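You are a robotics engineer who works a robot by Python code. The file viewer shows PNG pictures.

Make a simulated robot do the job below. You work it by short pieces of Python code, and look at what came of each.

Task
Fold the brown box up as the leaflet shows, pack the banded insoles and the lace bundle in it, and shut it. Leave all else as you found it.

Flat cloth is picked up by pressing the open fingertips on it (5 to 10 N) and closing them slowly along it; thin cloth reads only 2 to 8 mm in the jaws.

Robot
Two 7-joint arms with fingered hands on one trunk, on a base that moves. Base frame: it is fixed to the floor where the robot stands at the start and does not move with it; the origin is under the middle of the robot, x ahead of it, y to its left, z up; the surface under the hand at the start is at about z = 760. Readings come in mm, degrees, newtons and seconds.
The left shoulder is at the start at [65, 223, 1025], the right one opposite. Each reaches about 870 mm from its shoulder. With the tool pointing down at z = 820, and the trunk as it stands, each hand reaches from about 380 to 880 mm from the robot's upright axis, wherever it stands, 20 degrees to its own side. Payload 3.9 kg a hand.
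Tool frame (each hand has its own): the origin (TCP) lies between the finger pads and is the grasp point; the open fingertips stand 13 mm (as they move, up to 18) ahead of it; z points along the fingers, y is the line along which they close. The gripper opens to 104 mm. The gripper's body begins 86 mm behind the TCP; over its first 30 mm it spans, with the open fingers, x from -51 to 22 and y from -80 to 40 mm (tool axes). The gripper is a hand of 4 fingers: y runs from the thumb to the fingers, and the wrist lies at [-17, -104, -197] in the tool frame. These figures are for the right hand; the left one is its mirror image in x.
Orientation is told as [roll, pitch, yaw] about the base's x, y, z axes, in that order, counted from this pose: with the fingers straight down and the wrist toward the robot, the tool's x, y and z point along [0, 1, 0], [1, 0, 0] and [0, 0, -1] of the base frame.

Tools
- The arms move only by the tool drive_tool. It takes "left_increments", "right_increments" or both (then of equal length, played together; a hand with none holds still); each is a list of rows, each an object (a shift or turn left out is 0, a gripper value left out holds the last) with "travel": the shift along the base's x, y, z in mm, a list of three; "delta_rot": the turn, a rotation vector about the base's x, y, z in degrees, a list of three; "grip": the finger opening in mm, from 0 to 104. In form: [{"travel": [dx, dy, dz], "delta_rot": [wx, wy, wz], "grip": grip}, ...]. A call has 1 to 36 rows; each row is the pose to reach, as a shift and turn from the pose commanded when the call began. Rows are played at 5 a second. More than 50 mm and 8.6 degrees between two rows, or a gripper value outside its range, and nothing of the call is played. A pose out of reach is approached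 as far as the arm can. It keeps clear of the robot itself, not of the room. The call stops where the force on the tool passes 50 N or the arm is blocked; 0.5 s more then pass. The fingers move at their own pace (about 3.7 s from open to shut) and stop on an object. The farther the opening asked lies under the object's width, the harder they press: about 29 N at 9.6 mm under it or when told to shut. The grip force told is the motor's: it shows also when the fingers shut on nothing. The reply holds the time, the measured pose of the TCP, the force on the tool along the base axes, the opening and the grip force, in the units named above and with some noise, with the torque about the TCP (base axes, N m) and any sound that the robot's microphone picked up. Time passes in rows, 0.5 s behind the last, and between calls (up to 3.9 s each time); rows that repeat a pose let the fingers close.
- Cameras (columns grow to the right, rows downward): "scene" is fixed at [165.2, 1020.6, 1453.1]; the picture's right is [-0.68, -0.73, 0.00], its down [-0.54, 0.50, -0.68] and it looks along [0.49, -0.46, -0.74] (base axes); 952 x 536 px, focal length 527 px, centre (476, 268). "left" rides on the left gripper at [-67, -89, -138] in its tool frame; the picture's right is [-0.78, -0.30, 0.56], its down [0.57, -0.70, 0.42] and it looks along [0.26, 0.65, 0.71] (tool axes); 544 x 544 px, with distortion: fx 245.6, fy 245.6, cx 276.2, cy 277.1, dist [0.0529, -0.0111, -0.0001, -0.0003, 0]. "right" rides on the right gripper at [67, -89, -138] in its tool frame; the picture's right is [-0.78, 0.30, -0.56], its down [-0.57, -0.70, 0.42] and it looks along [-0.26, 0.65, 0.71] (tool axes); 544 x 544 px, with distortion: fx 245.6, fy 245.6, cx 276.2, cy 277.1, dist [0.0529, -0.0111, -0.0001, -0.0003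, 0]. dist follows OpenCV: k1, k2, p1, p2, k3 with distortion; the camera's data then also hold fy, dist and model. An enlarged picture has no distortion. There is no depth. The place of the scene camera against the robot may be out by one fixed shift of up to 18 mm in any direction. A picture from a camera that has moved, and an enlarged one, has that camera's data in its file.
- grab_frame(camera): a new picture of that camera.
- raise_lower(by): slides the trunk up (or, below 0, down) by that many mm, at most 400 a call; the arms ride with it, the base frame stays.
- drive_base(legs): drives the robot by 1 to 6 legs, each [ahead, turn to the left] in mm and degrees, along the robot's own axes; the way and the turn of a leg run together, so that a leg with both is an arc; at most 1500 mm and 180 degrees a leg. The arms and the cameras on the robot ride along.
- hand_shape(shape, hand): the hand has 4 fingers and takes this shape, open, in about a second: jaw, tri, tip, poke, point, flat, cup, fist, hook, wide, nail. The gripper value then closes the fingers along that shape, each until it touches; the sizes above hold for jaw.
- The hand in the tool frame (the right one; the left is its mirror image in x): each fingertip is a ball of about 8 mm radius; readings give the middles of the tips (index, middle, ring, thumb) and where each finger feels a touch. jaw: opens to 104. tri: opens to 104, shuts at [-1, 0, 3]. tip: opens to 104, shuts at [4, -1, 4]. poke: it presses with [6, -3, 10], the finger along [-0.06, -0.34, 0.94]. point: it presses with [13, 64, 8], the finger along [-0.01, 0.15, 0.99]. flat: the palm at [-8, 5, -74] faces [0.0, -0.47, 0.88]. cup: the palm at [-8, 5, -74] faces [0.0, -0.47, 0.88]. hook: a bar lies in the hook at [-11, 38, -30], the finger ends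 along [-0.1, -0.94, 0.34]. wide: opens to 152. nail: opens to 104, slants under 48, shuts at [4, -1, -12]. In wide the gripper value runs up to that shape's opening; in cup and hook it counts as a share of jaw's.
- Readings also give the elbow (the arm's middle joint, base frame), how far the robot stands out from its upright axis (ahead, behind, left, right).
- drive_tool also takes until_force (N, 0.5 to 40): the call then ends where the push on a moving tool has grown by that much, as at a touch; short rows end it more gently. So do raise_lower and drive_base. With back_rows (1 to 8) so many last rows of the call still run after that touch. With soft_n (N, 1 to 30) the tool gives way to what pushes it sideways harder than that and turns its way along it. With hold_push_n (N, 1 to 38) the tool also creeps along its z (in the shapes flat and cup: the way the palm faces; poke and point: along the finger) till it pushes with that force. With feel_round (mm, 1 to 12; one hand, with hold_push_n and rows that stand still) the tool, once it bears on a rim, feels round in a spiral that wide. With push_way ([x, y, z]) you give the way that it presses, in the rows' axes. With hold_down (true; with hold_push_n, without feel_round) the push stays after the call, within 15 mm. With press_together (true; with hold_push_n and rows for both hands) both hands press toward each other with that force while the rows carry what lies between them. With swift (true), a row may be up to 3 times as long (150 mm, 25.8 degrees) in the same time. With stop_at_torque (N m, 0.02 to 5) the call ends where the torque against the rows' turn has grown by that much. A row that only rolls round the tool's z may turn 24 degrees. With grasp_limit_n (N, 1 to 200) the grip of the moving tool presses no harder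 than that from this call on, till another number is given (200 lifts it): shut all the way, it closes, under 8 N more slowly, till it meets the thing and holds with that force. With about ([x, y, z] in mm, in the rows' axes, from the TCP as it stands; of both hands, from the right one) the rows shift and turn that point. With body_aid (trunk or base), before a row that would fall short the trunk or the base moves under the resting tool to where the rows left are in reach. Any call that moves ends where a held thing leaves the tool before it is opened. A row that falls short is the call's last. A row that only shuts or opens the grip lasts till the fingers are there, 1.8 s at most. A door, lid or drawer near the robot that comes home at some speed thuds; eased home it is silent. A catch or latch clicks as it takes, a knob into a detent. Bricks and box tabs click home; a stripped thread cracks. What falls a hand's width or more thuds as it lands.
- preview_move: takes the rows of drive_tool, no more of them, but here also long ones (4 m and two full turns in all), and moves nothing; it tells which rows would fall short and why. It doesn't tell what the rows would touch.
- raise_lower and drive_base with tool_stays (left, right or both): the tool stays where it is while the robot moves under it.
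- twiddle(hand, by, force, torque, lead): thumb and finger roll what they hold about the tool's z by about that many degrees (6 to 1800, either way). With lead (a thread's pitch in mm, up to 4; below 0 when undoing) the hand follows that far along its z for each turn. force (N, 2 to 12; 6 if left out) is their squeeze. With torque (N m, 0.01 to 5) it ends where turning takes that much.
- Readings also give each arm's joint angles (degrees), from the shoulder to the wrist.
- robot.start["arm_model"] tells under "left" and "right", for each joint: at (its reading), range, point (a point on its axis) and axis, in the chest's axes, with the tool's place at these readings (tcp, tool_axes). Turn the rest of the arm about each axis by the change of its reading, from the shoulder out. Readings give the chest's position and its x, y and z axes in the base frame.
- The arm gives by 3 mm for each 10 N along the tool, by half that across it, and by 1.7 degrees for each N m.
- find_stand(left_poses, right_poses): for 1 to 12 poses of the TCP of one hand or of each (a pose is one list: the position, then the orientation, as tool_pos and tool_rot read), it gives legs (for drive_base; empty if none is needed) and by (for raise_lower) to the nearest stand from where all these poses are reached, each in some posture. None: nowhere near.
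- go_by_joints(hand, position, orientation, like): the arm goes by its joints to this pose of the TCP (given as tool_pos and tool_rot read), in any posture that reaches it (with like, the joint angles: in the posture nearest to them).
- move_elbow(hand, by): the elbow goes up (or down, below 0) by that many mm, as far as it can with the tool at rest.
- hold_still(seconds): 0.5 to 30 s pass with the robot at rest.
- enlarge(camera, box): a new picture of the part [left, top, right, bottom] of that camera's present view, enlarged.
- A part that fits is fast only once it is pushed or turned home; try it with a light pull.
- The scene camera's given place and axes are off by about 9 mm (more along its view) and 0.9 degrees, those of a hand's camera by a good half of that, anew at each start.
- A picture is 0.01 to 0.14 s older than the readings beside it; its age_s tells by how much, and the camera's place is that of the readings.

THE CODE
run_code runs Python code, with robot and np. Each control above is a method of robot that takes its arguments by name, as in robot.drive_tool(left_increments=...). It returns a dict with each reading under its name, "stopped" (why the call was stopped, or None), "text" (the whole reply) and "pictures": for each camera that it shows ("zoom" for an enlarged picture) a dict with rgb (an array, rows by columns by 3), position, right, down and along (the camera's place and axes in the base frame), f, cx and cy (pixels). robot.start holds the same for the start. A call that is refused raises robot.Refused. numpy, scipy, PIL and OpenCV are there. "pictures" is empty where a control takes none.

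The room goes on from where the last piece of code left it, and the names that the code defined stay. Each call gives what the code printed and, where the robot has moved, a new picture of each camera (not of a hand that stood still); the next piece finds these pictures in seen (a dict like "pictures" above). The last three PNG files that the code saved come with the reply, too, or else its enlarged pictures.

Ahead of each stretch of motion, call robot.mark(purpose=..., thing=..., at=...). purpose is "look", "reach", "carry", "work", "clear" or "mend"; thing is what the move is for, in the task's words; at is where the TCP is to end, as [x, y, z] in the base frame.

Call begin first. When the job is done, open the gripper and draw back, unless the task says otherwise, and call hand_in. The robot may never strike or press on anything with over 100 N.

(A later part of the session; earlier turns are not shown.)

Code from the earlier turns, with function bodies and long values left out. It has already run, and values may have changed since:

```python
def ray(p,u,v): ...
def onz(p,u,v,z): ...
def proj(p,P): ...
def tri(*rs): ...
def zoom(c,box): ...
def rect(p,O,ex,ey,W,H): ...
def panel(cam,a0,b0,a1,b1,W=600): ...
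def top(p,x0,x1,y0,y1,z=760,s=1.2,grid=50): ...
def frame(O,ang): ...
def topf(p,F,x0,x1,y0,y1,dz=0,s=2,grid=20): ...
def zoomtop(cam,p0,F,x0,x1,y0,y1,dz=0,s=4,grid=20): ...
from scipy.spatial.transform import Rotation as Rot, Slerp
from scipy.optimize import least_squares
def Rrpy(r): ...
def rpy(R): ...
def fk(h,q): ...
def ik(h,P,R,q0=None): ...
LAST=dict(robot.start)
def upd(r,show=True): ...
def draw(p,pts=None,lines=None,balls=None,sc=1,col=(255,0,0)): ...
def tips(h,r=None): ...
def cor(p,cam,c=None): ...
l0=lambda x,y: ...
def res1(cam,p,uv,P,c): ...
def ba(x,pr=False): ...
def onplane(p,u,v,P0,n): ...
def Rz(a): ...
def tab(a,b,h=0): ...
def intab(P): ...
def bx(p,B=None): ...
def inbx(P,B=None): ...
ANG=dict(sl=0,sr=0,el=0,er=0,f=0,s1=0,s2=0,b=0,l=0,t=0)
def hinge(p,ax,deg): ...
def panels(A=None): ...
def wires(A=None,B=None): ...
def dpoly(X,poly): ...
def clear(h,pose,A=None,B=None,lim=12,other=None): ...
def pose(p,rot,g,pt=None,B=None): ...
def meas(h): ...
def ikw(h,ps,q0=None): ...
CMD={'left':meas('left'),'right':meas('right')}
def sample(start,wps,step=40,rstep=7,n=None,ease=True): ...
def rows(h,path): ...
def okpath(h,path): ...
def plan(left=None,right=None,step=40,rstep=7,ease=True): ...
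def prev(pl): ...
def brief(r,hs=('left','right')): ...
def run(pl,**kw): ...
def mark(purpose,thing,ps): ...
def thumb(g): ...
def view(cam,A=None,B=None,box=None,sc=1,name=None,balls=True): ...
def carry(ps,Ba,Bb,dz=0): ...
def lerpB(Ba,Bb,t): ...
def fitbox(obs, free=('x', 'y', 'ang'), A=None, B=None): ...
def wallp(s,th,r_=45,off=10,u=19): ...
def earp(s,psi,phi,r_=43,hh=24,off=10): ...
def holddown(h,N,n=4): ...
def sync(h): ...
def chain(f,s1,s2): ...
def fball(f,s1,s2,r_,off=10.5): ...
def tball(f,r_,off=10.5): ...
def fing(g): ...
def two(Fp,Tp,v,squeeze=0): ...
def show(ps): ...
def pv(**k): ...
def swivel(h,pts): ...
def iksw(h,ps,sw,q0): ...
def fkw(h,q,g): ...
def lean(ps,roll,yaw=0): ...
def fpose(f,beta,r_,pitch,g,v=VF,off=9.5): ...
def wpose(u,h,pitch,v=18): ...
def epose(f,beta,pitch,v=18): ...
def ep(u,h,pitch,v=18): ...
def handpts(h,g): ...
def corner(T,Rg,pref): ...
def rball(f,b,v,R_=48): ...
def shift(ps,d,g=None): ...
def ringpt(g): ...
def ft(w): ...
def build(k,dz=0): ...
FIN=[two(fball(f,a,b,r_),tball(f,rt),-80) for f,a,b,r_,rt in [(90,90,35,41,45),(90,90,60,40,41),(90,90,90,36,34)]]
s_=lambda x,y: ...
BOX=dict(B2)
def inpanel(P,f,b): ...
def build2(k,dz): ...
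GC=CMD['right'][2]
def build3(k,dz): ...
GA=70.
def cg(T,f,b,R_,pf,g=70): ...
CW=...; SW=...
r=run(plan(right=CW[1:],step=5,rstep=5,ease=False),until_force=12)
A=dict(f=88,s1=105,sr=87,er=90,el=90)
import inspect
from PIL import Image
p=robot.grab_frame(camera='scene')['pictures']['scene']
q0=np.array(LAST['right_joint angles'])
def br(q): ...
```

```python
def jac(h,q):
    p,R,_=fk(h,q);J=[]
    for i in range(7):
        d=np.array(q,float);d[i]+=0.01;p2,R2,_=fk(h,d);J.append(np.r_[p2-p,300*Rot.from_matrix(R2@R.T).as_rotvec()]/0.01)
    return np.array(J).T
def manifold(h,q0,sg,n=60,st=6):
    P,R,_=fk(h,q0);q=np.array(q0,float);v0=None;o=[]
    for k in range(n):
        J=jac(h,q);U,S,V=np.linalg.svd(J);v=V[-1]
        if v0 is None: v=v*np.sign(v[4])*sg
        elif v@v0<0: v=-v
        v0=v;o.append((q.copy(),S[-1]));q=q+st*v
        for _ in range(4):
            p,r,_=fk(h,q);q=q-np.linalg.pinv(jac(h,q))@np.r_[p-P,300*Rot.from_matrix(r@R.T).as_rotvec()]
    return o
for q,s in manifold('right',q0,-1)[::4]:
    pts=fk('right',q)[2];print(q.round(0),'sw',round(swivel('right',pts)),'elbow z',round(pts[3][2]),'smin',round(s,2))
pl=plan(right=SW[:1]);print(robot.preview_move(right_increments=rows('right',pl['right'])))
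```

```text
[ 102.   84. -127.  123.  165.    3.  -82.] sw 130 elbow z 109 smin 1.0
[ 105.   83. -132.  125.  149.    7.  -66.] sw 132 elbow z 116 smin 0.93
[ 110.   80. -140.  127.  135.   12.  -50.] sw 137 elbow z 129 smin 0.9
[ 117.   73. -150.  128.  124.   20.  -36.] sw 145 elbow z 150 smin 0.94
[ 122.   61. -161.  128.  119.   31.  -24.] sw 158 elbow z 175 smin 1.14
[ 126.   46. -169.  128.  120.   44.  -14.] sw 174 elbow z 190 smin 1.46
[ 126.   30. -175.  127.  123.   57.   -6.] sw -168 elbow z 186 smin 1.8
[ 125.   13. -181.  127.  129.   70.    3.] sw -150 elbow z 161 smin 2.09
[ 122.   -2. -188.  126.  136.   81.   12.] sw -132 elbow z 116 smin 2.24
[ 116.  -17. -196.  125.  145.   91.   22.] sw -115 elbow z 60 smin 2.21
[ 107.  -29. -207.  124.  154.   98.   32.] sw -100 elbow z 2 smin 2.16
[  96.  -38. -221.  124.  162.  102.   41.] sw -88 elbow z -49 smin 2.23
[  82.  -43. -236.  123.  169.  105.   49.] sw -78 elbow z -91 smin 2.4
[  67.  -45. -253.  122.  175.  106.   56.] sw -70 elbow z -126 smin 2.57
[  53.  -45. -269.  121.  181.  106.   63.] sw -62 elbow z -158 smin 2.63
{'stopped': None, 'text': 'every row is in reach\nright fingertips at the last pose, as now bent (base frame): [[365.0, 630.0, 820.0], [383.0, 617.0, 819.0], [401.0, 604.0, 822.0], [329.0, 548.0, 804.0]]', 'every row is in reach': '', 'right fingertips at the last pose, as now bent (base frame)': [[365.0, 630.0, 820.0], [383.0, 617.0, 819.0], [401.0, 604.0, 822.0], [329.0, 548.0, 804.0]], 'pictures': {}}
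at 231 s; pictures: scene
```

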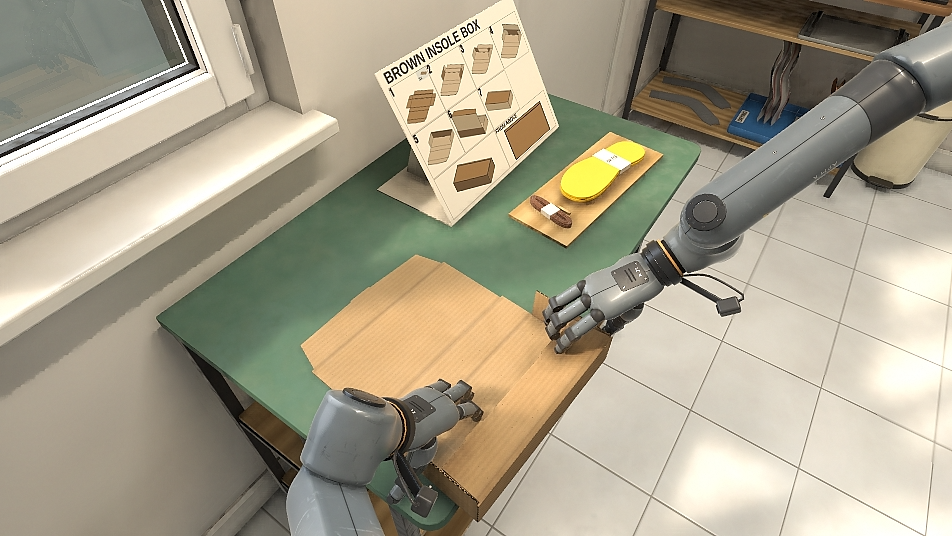

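```python
Cc=np.array(LAST['chest axes']).T
IDX=np.array(LAST['right_fingertips'][0]);THB=np.array(LAST['right_fingertips'][3])
m0=fkw('right',q0,70);mm=meas('right')
print('fk err',m0[0]-mm[0],np.degrees(Rot.from_matrix(m0[1]@mm[1].T).as_rotvec()))
dP=mm[0]-m0[0];dR=mm[1]@m0[1].T
def fkc(q,g=70):
    m=fkw('right',q,g);return (m[0]+dP,dR@m[1],g)
I0=mm[0]+mm[1]@IDX
q=q0.copy()
for q5,q6 in [(164,0),(162,-4),(160,-8),(150,-10),(135,-12),(120,-15),(100,-20),(80,-25),(60,-35)]:
    def f(x):
        qq=np.r_[x[:4],q5,q6,x[4]];m=fkc(qq)
        return np.r_[10*(m[0]+m[1]@IDX-I0),np.degrees(Rot.from_matrix(m[1]@mm[1].T).as_rotvec()),0.15*(x[:4]-q[:4])]
    o=least_squares(f,np.r_[q[:4],q[6]]);q=np.r_[o.x[:4],q5,q6,o.x[4]];m=fkc(q)
    print(q.round(0),'sw',round(swivel('right',fk('right',q)[2])),show(m),'thumb',inbx(m[0]+m[1]@THB),'smin',np.linalg.svd(jac('right',q))[1][-1].round(2))
qa,e=iksw('right',mm,90,np.array([17,80,-42,109,107,-22,-52.]))
for q,s in manifold('right',qa,1)[::4]:
    pts=fk('right',q)[2];print(q.round(0),'sw',round(swivel('right',pts)),'elbow z',round(pts[3][2]),'smin',round(s,2))
```

```text
fk err [-1.3 -0.5  0.3] [-0.   0.1 -0.1]
[  99.   85. -124.  121.  164.    0.  -82.] sw 130 (array([  34.3, -130.7,   58.1]), array([ -7.8, -15.5,  64. ]), 70) thumb [  16.2 -168.2   43.9] smin 0.95
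[  96.   85. -120.  120.  162.   -4.  -81.] sw 128 (array([  35.6, -130.9,   57.6]), array([ -6.3, -15.8,  65.5]), 70) thumb [  18.5 -168.7   43.1] smin 0.9
[  91.   86. -115.  118.  160.   -8.  -80.] sw 126 (array([  36.9, -131. ,   57. ]), array([ -4.9, -16.2,  67. ]), 70) thumb [  20.7 -169.1   42.3] smin 0.88
[  85.   87. -109.  119.  150.  -10.  -71.] sw 123 (array([  37.7, -131.1,   56.9]), array([ -3.9, -16.2,  67.9]), 70) thumb [  22.1 -169.5   42.1] smin 0.76
[ 76.  88. -99. 120. 135. -12. -58.] sw 119 (array([  38.3, -131.2,   57.1]), array([ -3.1, -15.7,  68.6]), 70) thumb [  23.1 -169.9   42.7] smin 0.62
[ 64.  89. -86. 122. 120. -15. -46.] sw 113 (array([  38.5, -131.4,   57.6]), array([ -2.7, -14.9,  68.9]), 70) thumb [  23.4 -170.3   43.8] smin 0.59
[ 44.  88. -65. 124. 100. -20. -30.] sw 105 (array([  37.9, -131.5,   58.9]), array([ -3.2, -13.4,  68.2]), 70) thumb [  22.2 -170.6   46.2] smin 0.68
[ 23.  83. -44. 126.  80. -25. -17.] sw 94 (array([  35.9, -131.2,   59.3]), array([ -5.5, -13.4,  66. ]), 70) thumb [  18.8 -169.7   46.7] smin 0.85
[  5.  71. -27. 129.  60. -35.  -9.] sw 77 (array([  32.8, -130.6,   59.8]), array([ -9.2, -13.6,  62.4]), 70) thumb [  13.5 -167.9   47. ] smin 1.26
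[ 15.  81. -41. 128.  59. -22.  -2.] sw 90 elbow z -53 smin 0.9
[  5.  71. -28. 128.  62. -32. -11.] sw 78 elbow z -102 smin 1.16
[ -1.  58. -17. 128.  62. -44. -20.] sw 63 elbow z -162 smin 1.48
[ -3.  42. -10. 127.  58. -57. -28.] sw 45 elbow z -220 smin 1.83
[ -4.  25.  -3. 126.  52. -70. -37.] sw 27 elbow z -263 smin 2.14
[ -2.   9.   3. 126.  45. -82. -46.] sw 9 elbow z -286 smin 2.34
[  2.  -6.   9. 125.  36. -91. -56.] sw -8 elbow z -287 smin 2.33
[  8. -20.  18. 124.  26. -99. -66.] sw -24 elbow z -268 smin 2.21
[  18.  -31.   30.  122.   16. -103.  -77.] sw -39 elbow z -237 smin 2.15
[  30.  -39.   44.  121.    7. -105.  -86.] sw -50 elbow z -203 smin 2.23
[  43.  -43.   60.  121.   -0. -106.  -94.] sw -59 elbow z -170 smin 2.42
[  58.  -45.   76.  120.   -7. -106. -101.] sw -67 elbow z -138 smin 2.6
[  72.  -44.   93.  118.  -13. -105. -108.] sw -75 elbow z -106 smin 2.65
[  86.  -41.  109.  117.  -19. -103. -115.] sw -84 elbow z -69 smin 2.54
[  99.  -35.  125.  115.  -27. -100. -124.] sw -94 elbow z -26 smin 2.42
at 231 s; pictures: none, as the robot has not moved
```

```python
def aboutidx(rot,I=None,g=None):
    R=Rz(BOX['ang'])@Rrpy(rot);I=I0 if I is None else bx(I);g=71 if g is None else g
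    return (I-R@np.array([11,g/2+8.7,3.4]),R,g)
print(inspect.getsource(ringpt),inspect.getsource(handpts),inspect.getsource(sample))
print('CMD right',show(CMD['right']),inbx(CMD['right'][0]+CMD['right'][1]@IDX))
for w in SW+FIN: print(show(w),ft(w),inbx(w[0]+w[1]@thumb(w[2])))
p=zoom('left',[230,190,450,370]);Image.fromarray(p['rgb']).save('/tmp/a.png')
p=zoom('right',[170,230,370,430]);Image.fromarray(p['rgb']).save('/tmp/b.png')
```

```text
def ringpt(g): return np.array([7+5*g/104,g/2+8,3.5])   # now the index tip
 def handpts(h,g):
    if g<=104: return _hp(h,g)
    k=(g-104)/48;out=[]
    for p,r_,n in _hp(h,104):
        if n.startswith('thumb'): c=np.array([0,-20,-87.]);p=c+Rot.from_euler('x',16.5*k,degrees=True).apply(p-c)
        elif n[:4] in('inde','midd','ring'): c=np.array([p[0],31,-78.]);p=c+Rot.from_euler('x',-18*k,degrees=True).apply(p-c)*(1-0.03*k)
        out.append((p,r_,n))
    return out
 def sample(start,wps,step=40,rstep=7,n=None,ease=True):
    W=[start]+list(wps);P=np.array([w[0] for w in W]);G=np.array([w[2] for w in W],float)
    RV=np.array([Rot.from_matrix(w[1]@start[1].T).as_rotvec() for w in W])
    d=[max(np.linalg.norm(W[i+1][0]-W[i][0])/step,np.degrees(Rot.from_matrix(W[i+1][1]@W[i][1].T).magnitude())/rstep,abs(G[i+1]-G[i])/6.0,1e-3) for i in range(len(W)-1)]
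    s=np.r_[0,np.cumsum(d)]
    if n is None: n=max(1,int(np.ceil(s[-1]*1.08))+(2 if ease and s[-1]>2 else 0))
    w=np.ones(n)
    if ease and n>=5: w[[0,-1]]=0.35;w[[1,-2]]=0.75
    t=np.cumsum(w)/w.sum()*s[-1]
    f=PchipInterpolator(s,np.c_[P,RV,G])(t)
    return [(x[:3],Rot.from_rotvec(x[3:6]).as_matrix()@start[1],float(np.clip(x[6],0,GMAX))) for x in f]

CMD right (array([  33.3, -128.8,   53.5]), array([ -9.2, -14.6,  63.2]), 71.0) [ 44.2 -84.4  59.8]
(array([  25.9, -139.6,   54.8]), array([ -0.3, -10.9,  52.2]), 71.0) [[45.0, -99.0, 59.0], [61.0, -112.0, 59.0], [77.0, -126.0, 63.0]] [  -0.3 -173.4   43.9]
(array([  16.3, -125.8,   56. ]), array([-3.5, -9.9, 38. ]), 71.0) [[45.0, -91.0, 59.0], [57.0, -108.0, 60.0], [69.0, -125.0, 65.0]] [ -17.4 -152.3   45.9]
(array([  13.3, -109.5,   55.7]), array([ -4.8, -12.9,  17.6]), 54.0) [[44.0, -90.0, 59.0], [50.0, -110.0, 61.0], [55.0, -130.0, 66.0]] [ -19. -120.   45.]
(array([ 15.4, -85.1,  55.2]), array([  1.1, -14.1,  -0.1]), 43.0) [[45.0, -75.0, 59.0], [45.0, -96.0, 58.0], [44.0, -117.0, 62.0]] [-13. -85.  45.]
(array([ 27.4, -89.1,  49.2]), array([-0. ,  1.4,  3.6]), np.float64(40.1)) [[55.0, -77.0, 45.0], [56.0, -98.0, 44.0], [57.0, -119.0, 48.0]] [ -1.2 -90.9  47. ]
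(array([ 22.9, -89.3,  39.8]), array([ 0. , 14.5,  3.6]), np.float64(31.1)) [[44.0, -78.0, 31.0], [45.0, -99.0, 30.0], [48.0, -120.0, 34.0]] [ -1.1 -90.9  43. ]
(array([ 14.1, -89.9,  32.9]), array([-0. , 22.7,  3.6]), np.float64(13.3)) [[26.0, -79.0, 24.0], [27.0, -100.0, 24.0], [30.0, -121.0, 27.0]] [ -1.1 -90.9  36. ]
at 231 s; pictures: a.png, b.png
```

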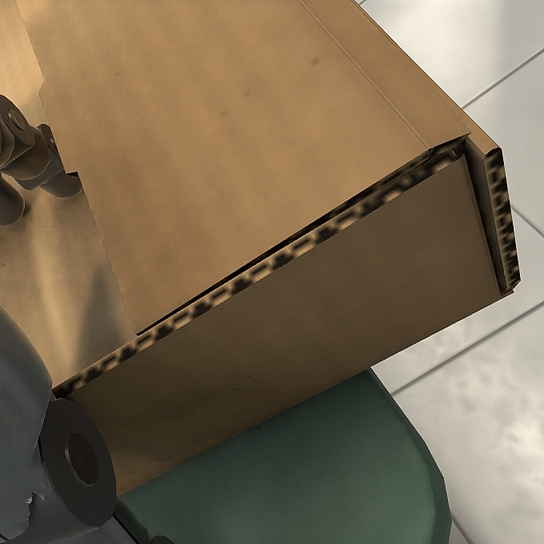

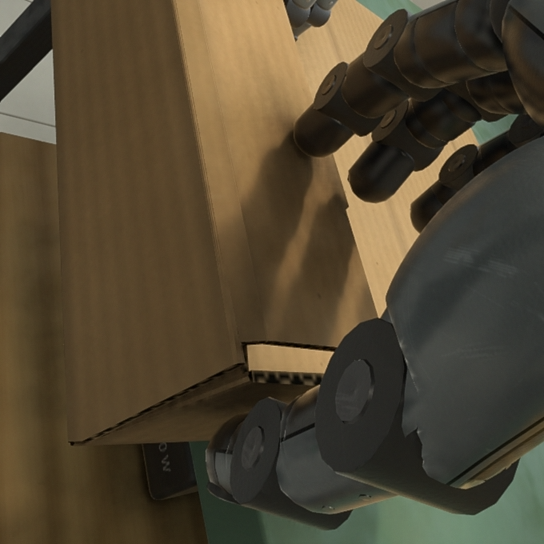

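```python
pL=cor(zoom('left',[230,190,450,370]),'left')
pS=cor(zoom('scene',[410,440,510,530]),'scene');print(pS['rgb'].shape);Image.fromarray(pS['rgb']).resize((pS['rgb'].shape[1]*3//2,pS['rgb'].shape[0]*3//2),Image.LANCZOS).save('/tmp/a.png')
pL2=cor(zoom('left',[255,255,345,345]),'left');Image.fromarray(pL2['rgb']).resize((1088,1088),Image.LANCZOS).save('/tmp/b.png')
ANG.update(sl=90,sr=85,f=88,s1=90,s2=5,el=90,er=90)
Image.fromarray(draw(pL,lines=wires(),sc=2)).save('/tmp/c.png')
```

```text
(536, 952, 3)
at 231 s; pictures: a.png, b.png, c.png
```

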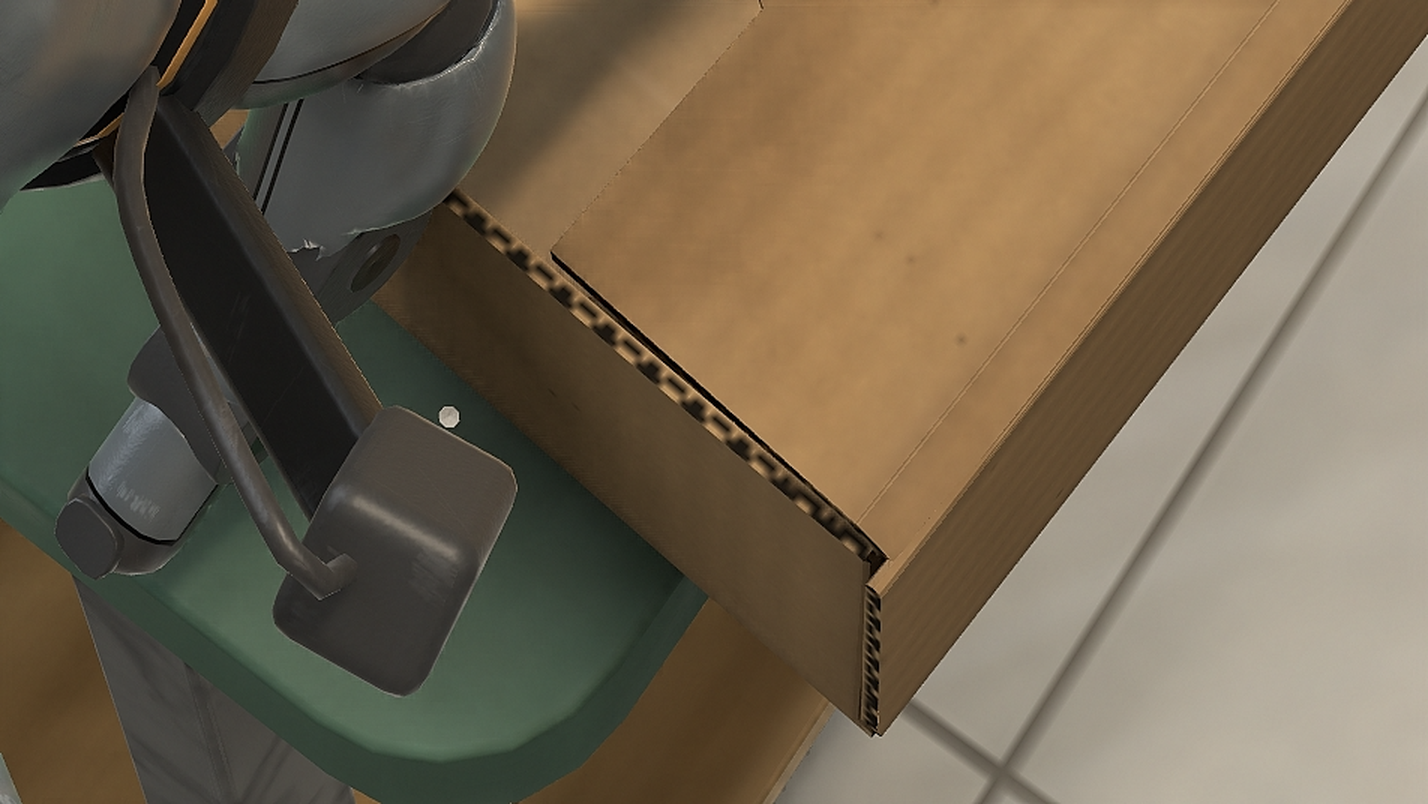

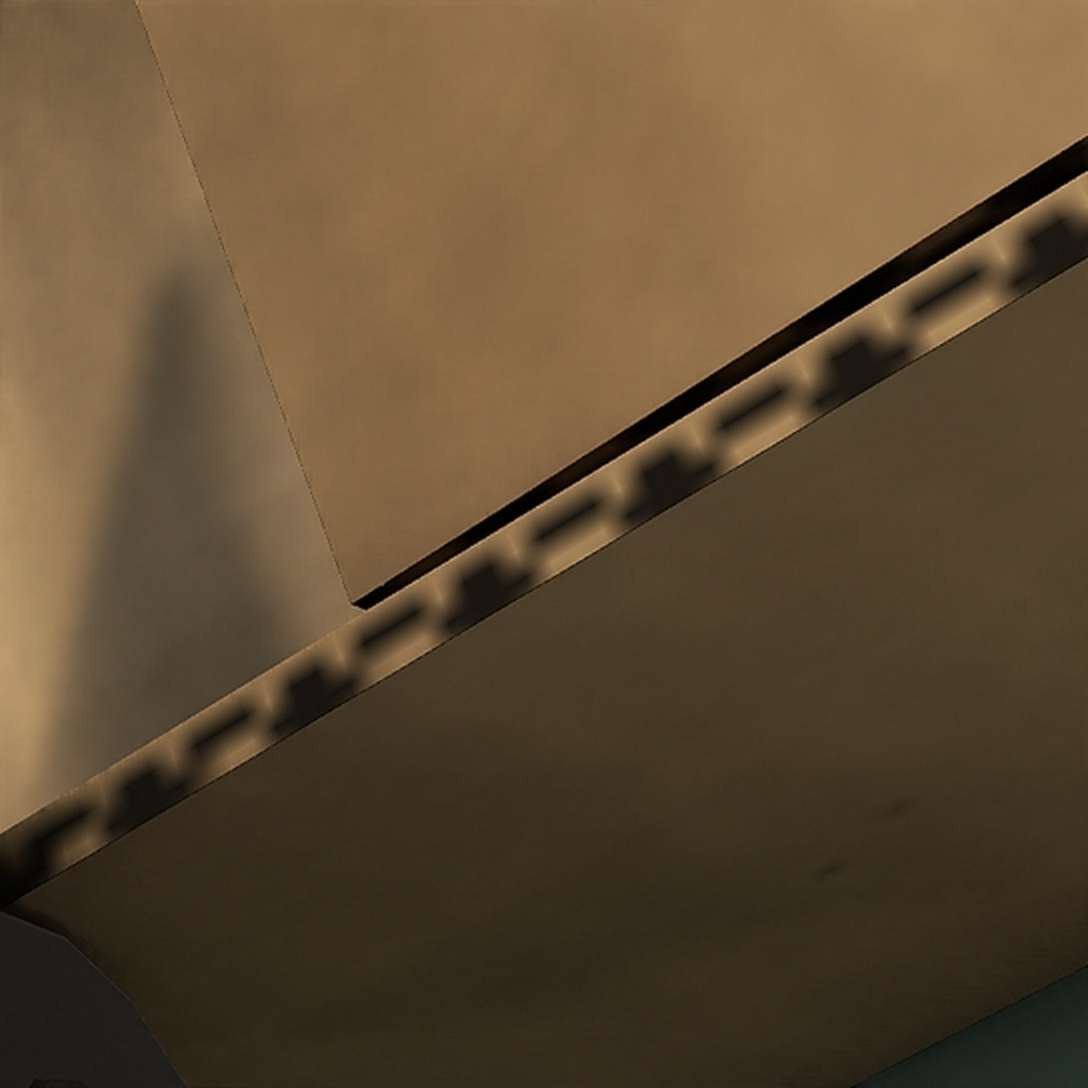

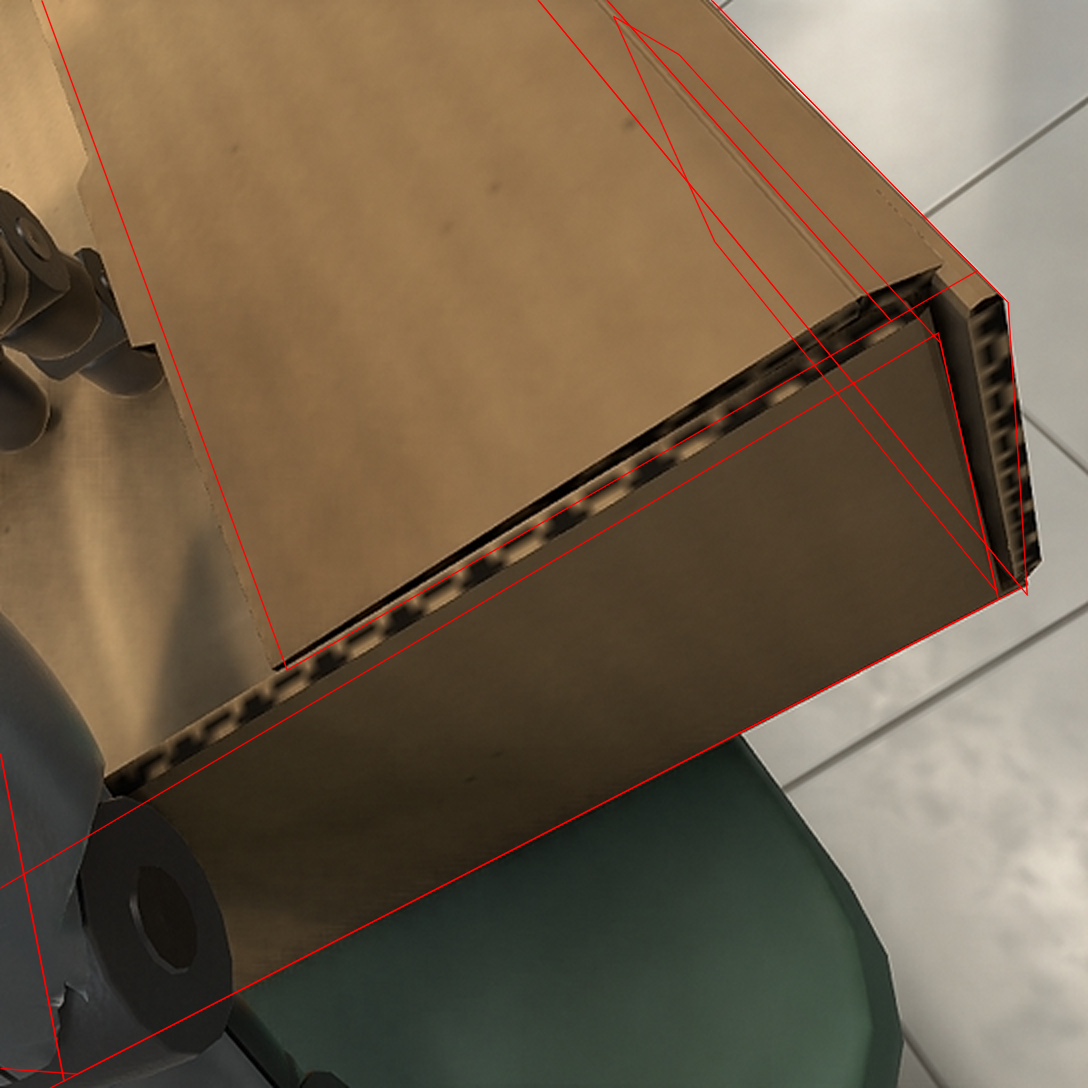

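```python
def chk(ws,f=88,b=103):
    for w in ws: print(' ',show(w),'F',inpanel(ft(w),f,b),'T',inbx(w[0]+w[1]@thumb(w[2])).round(0),clear('right',w,dict(f=f,s1=90,s2=b-90),lim=5))
for k in (0,4,8):
    Ws=[aboutidx([0+k*.6,-15,72+k*.5],[44,-85,59.5],71),aboutidx([3+k,-11+k*.3,62],[44.5,-88,59],71),aboutidx([3+k,-8+k*.5,48],[45,-95,59],71),aboutidx([-1+k*.6,-8+k*.5,36],[45,-90,59],71)]+SW[2:]
    print(k,pv(right=Ws+FIN));chk(Ws)
```

```text
0 24/1 every row is in reach
  (array([  41. , -129.8,   51.3]), array([  0., -15.,  72.]), 71) F [[46.0, -86.0, 8.0], [66.0, -92.0, 12.0], [84.0, -100.0, 19.0]] T [  28. -170.   37.] ['sider-thumb 4', 'inner-index -4']
  (array([  33.7, -132. ,   53.3]), array([  3., -11.,  62.]), 71) F [[46.0, -89.0, 8.0], [65.0, -99.0, 10.0], [82.0, -109.0, 16.0]] T [  14. -170.   42.] ['sider-thumb 3', 'inner-index -5']
  (array([  23.7, -135.3,   55.6]), array([ 3., -8., 48.]), 71) F [[46.0, -96.0, 8.0], [62.0, -110.0, 9.0], [77.0, -124.0, 15.0]] T [  -5. -167.   47.] ['sider-thumb 3', 'earr-thumb 3', 'inner-index -5']
  (array([  15.6, -124.9,   56.4]), array([-1., -8., 36.]), 71) F [[46.0, -91.0, 8.0], [58.0, -108.0, 10.0], [69.0, -125.0, 17.0]] T [ -19. -150.   48.] ['inner-index -4']
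  (array([  13.3, -109.5,   55.7]), array([ -4.8, -12.9,  17.6]), 54.0) F [[45.0, -90.0, 8.0], [51.0, -110.0, 11.0], [55.0, -130.0, 17.0]] T [ -19. -120.   45.] ['inner-index -4']
  (array([ 15.4, -85.1,  55.2]), array([  1.1, -14.1,  -0.1]), 43.0) F [[46.0, -75.0, 8.0], [47.0, -96.0, 7.0], [45.0, -117.0, 11.0]] T [-13. -85.  45.] ['front-thumb 3', 'strip-thumb 5', 'inner-middle -5']
4 25/1 every row is in reach
  (array([  42.7, -129.8,   50.9]), array([  2.4, -15. ,  74. ]), 71) F [[46.0, -86.0, 8.0], [66.0, -91.0, 11.0], [85.0, -98.0, 18.0]] T [  31. -170.   37.] ['inner-index -4']
  (array([  33.9, -132.1,   53.5]), array([ 7. , -9.8, 62. ]), 71) F [[46.0, -89.0, 8.0], [66.0, -98.0, 9.0], [83.0, -109.0, 13.0]] T [  13. -170.   43.] ['sider-thumb 4', 'inner-index -5']
  (array([  23.9, -135.4,   56.4]), array([ 7., -6., 48.]), 71) F [[46.0, -96.0, 8.0], [63.0, -110.0, 8.0], [78.0, -124.0, 12.0]] T [  -5. -168.   49.] ['sider-thumb 3', 'earr-thumb 3', 'inner-index -5']
  (array([  15.7, -125. ,   57.5]), array([ 1.4, -6. , 36. ]), 71) F [[46.0, -91.0, 8.0], [58.0, -108.0, 9.0], [71.0, -125.0, 15.0]] T [ -20. -151.   50.] ['inner-index -5']
  (array([  13.3, -109.5,   55.7]), array([ -4.8, -12.9,  17.6]), 54.0) F [[45.0, -90.0, 8.0], [51.0, -110.0, 11.0], [55.0, -130.0, 17.0]] T [ -19. -120.   45.] ['inner-index -4']
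  (array([ 15.4, -85.1,  55.2]), array([  1.1, -14.1,  -0.1]), 43.0) F [[46.0, -75.0, 8.0], [47.0, -96.0, 7.0], [45.0, -117.0, 11.0]] T [-13. -85.  45.] ['front-thumb 3', 'strip-thumb 5', 'inner-middle -5']
8 27/1 every row is in reach
  (array([  44.4, -129.8,   50.4]), array([  4.8, -15. ,  76. ]), 71) F [[46.0, -86.0, 8.0], [66.0, -90.0, 10.0], [87.0, -96.0, 16.0]] T [  34. -170.   37.] ['inner-index -4']
  (array([  34. , -132.1,   53.6]), array([11. , -8.6, 62. ]), 71) F [[46.0, -89.0, 8.0], [65.0, -98.0, 7.0], [84.0, -108.0, 10.0]] T [  13. -170.   45.] ['sider-thumb 4', 'inner-index -5']
  (array([  23.9, -135.5,   57.2]), array([11., -4., 48.]), 71) F [[46.0, -96.0, 8.0], [63.0, -110.0, 6.0], [79.0, -124.0, 9.0]] T [  -6. -168.   52.] ['sider-thumb 3', 'earr-thumb 4', 'inner-middle -6']
  (array([  15.8, -125.1,   58.6]), array([ 3.8, -4. , 36. ]), 71) F [[46.0, -91.0, 8.0], [59.0, -108.0, 8.0], [71.0, -125.0, 13.0]] T [ -20. -151.   53.] ['inner-index -5']
  (array([  13.3, -109.5,   55.7]), array([ -4.8, -12.9,  17.6]), 54.0) F [[45.0, -90.0, 8.0], [51.0, -110.0, 11.0], [55.0, -130.0, 17.0]] T [ -19. -120.   45.] ['inner-index -4']
  (array([ 15.4, -85.1,  55.2]), array([  1.1, -14.1,  -0.1]), 43.0) F [[46.0, -75.0, 8.0], [47.0, -96.0, 7.0], [45.0, -117.0, 11.0]] T [-13. -85.  45.] ['front-thumb 3', 'strip-thumb 5', 'inner-middle -5']
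at 231 s; pictures: scene
```

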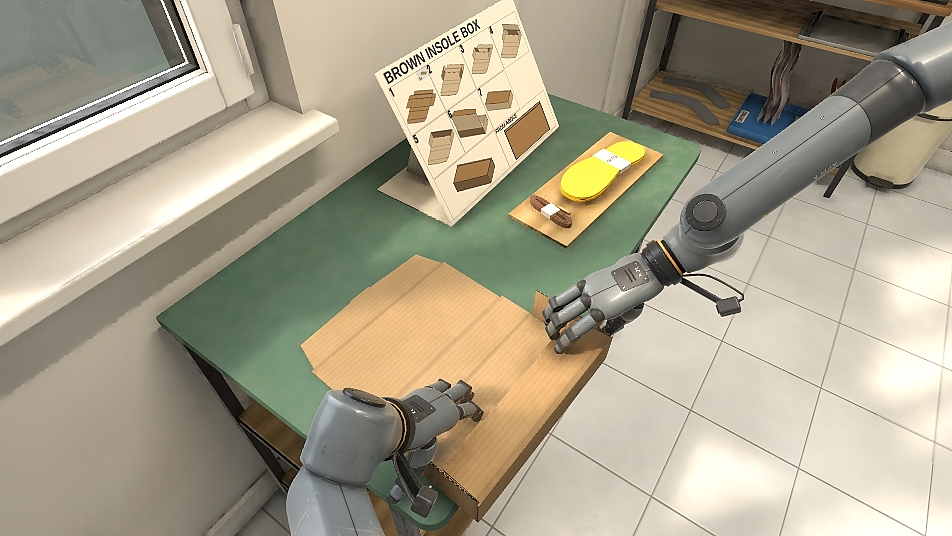

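```python
mL=meas('left');ab=mL[1]@np.array([9,80,-4.]);ax=Rz(BOX['ang'])@[1,0,0]
Q=Rot.from_rotvec(np.radians(4)*ax).as_matrix();tgt=(mL[0]+ab-Q@ab,Q@CMD['left'][1],138.)
mark('work','brown box',tgt)
r=upd(robot.drive_tool(left_increments=[dict(delta_rot=(ax*a).tolist()) for a in (1.3,3,4,4)],about=ab.tolist(),hold_push_n=22,hold_down=True),False)
CMD['left']=(meas('left')[0],tgt[1],138.);brief(r)
pL=cor(zoom('left',[230,190,450,370]),'left');Image.fromarray(draw(pL,lines=wires(),sc=2)).save('/tmp/c.png')
pS=cor(zoom('scene',[410,440,510,530]),'scene');Image.fromarray(pS['rgb']).save('/tmp/a.png')
```

```text
t 232.7 stopped: None {'left_still pressing with': 22, 'left_touch': [[-18.1, 80.3, -2.6], [6.9, 87.3, -2.6], [35.4, 77.6, -0.8], [-5.3, -31.9, -47.5]], 'right_touch': [[13.8, 47.6, 11.9], None, None, None], "left joints allow a turn about the tool's z of": [40.0, -40.0]}
  left box [ 96.  124.2   9.3] rot [  1.2   6.3 -86.3] F(box) [-1.8  6.  24.5] gap 140.2 gf 5.1 err [0. 0. 0.]
    tips [[86.3, 48.1, 8.4], [111.9, 42.6, 10.5], [136.7, 53.5, 10.1], [91.2, 198.7, 26.5]] q [  91.   36. -128.   64.  -10.   43.   83.]
  right box [  32.  -128.6   59.2] rot [ -9.1 -15.3  62.8] F(box) [-0.7  1.6  7.8] gap 73.2 gf 0.0 err [-1.3  0.2  5.7]
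    tips [[43.0, -84.8, 65.0], [61.4, -95.7, 68.3], [79.9, -107.8, 74.3], [13.2, -165.8, 45.1]] q [ 102.   84. -127.  123.  165.    4.  -82.]
at 233 s; pictures: scene, left, c.png, a.png
```

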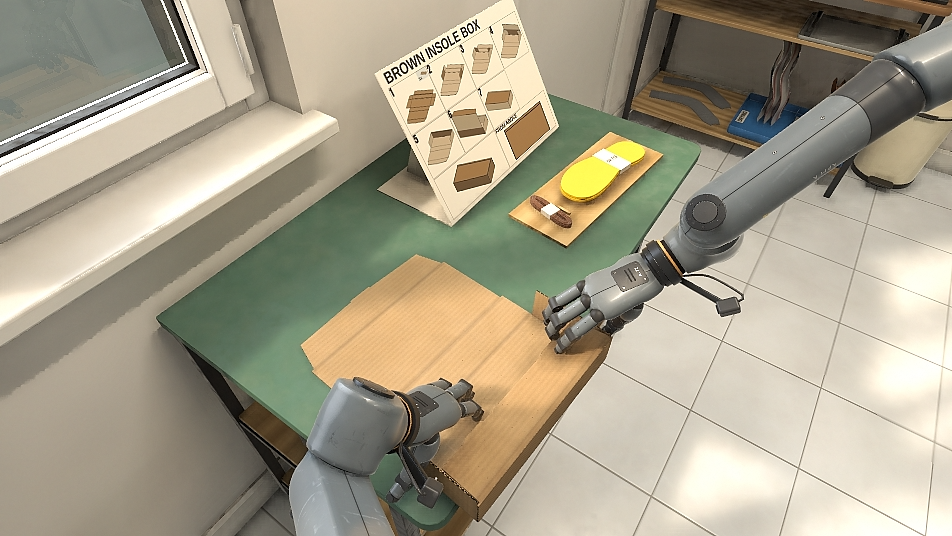

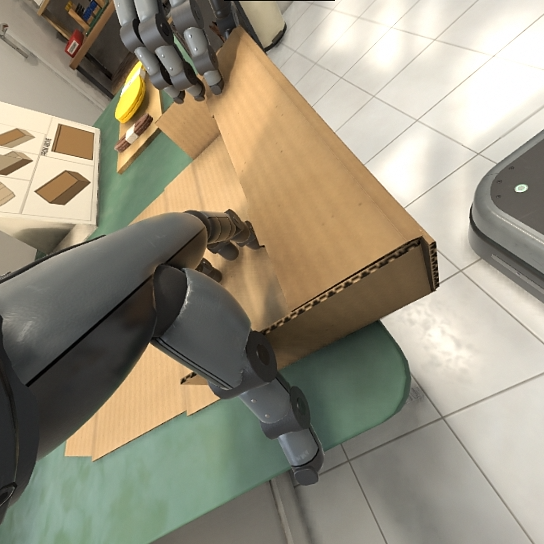

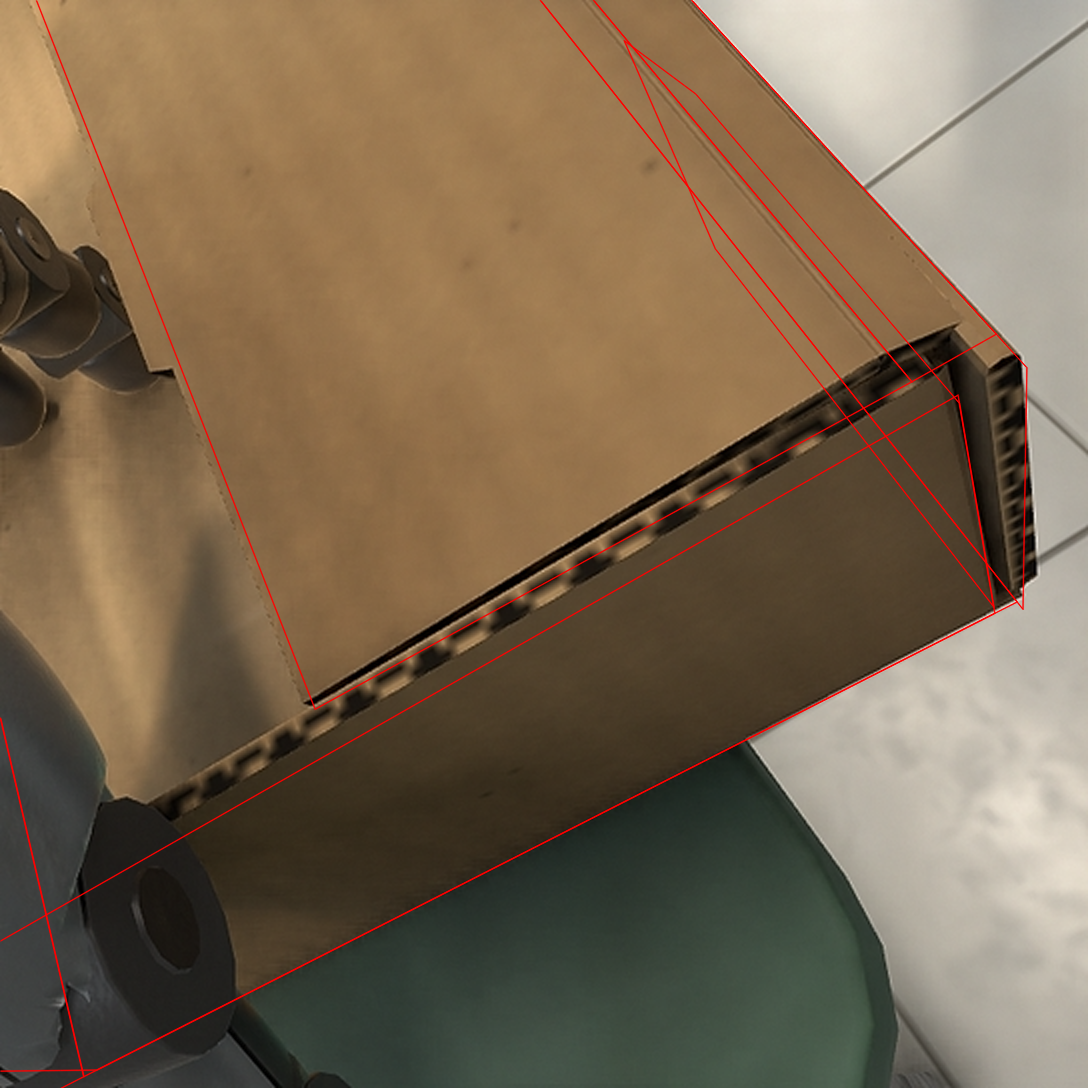

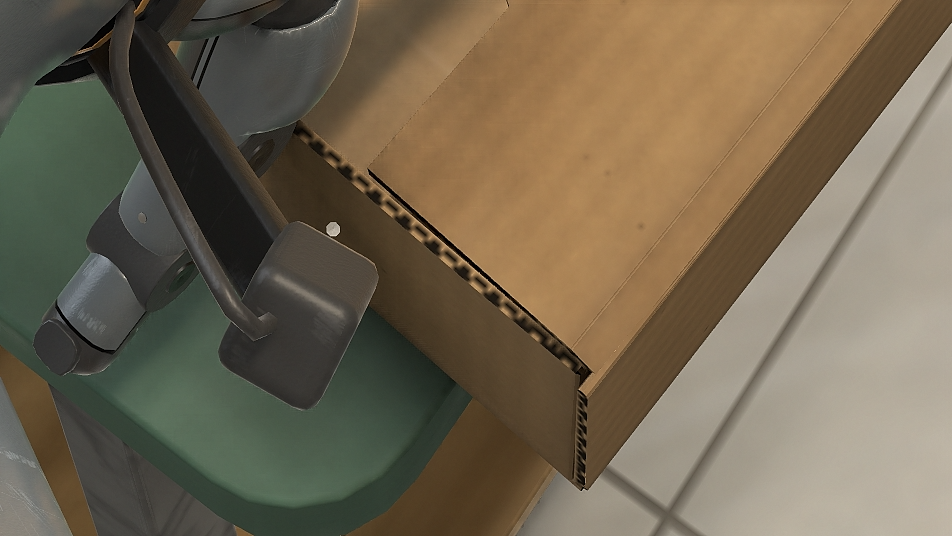

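```python
dv=Rz(BOX['ang'])@[0,6,0];tgt=(meas('left')[0]+dv,CMD['left'][1],138.)
mark('work','brown box',tgt)
r=upd(robot.drive_tool(left_increments=[dict(travel=(dv*a).tolist()) for a in (.35,.75,1)],hold_push_n=22,hold_down=True),False)
CMD['left']=(meas('left')[0],tgt[1],138.);brief(r)
pL=cor(zoom('left',[230,190,450,370]),'left');Image.fromarray(draw(pL,lines=wires(),sc=2)).save('/tmp/c.png')
pS=cor(zoom('scene',[410,440,510,530]),'scene');Image.fromarray(pS['rgb']).save('/tmp/a.png')
```

```text
t 233.8 stopped: None {'left_still pressing with': 22, 'left_touch': [[-17.6, 80.8, -3.4], [7.7, 87.9, -4.3], [34.7, 79.6, -1.6], [-6.5, -31.5, -46.4]], 'right_touch': [[14.9, 47.4, 12.2], None, None, None], "left joints allow a turn about the tool's z of": [40.0, -200.0]}
  left box [ 97.  126.2   9.7] rot [  1.3   6.8 -86.3] F(box) [-0.6 -0.4 23.1] gap 140.2 gf 5.0 err [0. 0. 0.]
    tips [[88.3, 48.9, 9.2], [112.7, 43.8, 10.1], [137.4, 53.9, 10.3], [91.7, 199.1, 27.5]] q [  92.   37. -128.   64.  -10.   42.   83.]
  right box [  32.1 -129.8   59.8] rot [ -9.  -15.4  62.5] F(box) [0.3 2.3 7.3] gap 72.1 gf 0.1 err [-1.2 -1.   6.3]
    tips [[43.2, -86.0, 65.7], [61.6, -97.1, 69.0], [80.1, -109.3, 74.9], [13.0, -166.9, 45.6]] q [ 102.   84. -127.  123.  165.    4.  -82.]
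at 234 s; pictures: scene, c.png, a.png
```

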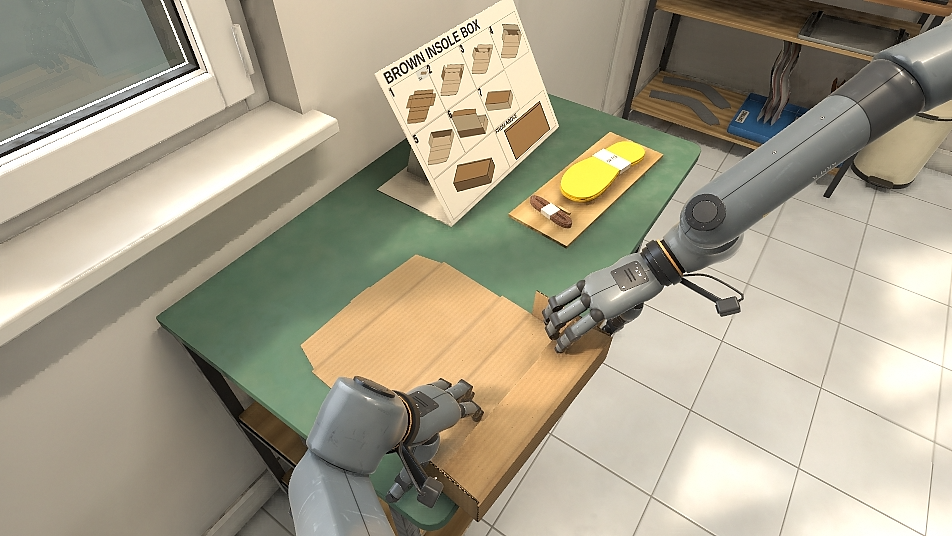

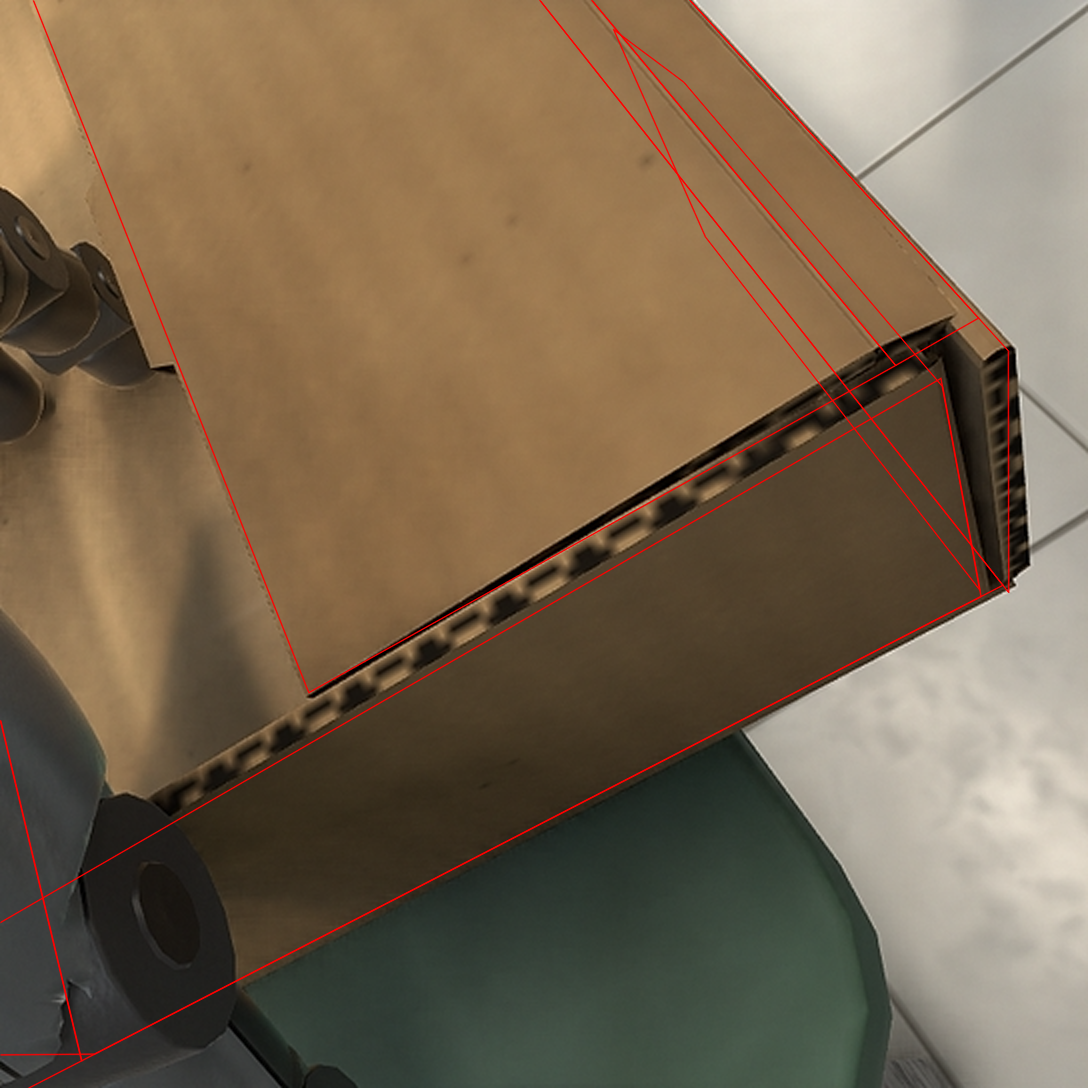

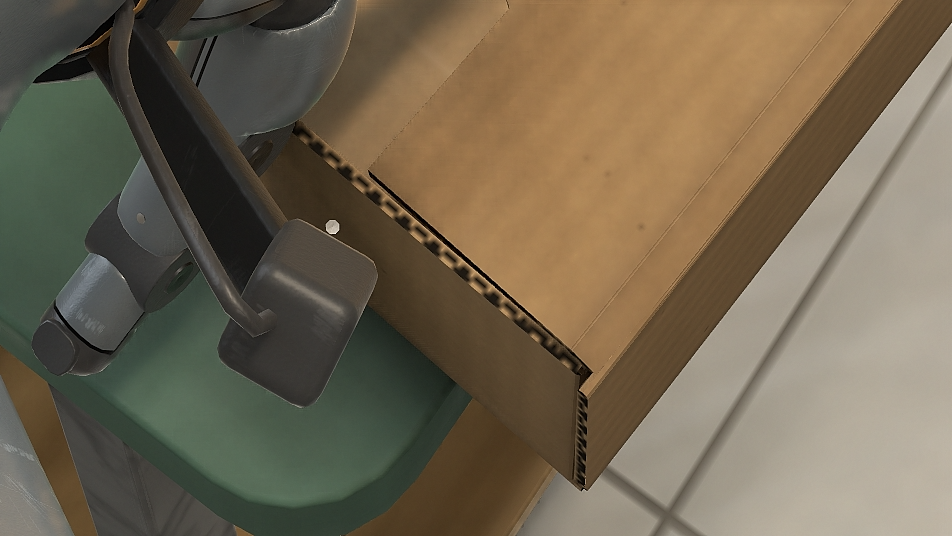

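```python
k=2
Ws=[aboutidx([0+k*.6,-15.5,72+k*.5],[44,-85,59.5],71),aboutidx([3+k,-11.5,62],[44.5,-88,58.5],71),aboutidx([3+k,-8.5,48],[45,-95,58],71),aboutidx([-1+k*.6,-8,36],[45,-90,58],71)]+SW[2:]
print(pv(right=Ws+FIN,rstep=4))
mark('work','brown box',Ws[1])
r=run(plan(right=Ws[:2],rstep=4))
print(LAST['right_elbow'])
view('right',box=[130,150,430,450],sc=2,name='/tmp/a.png');
```

```text
39/2 every row is in reach
t 236.1 stopped: None {'left_still pressing with': 22, 'left_touch': [[-17.0, 80.2, -2.4], [6.5, 88.5, -3.1], [35.3, 80.1, -2.3], [-5.8, -30.7, -46.8]], 'right_touch': [[15.3, 46.2, 12.2], None, None, None], "right joints allow a turn about the tool's z of": [0.0, -170.0]}
  left box [ 96.7 126.6   9.6] rot [  1.1   6.9 -86.3] F(box) [-0.6 -1.  21.6] gap 141.1 gf 4.9 err [-0.2  0.4 -0.1]
    tips [[87.0, 47.9, 9.5], [112.5, 44.2, 9.8], [137.2, 54.3, 9.9], [91.5, 199.5, 27.5]] q [  92.   37. -128.   64.  -10.   42.   83.]
  right box [  35.  -133.2   57.5] rot [  4.9 -11.8  61.6] F(box) [-0.1  1.6  5.3] gap 71.4 gf 0.0 err [ 1.1 -1.3  5.4]
    tips [[44.6, -90.9, 62.8], [64.7, -99.6, 61.4], [84.4, -111.2, 62.1], [14.4, -170.4, 46.0]] q [  87.   86. -110.  118.  138.  -14.  -49.]
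[155.0, 251.7, 1205.1]
at 236 s; pictures: scene, right, a.png
```

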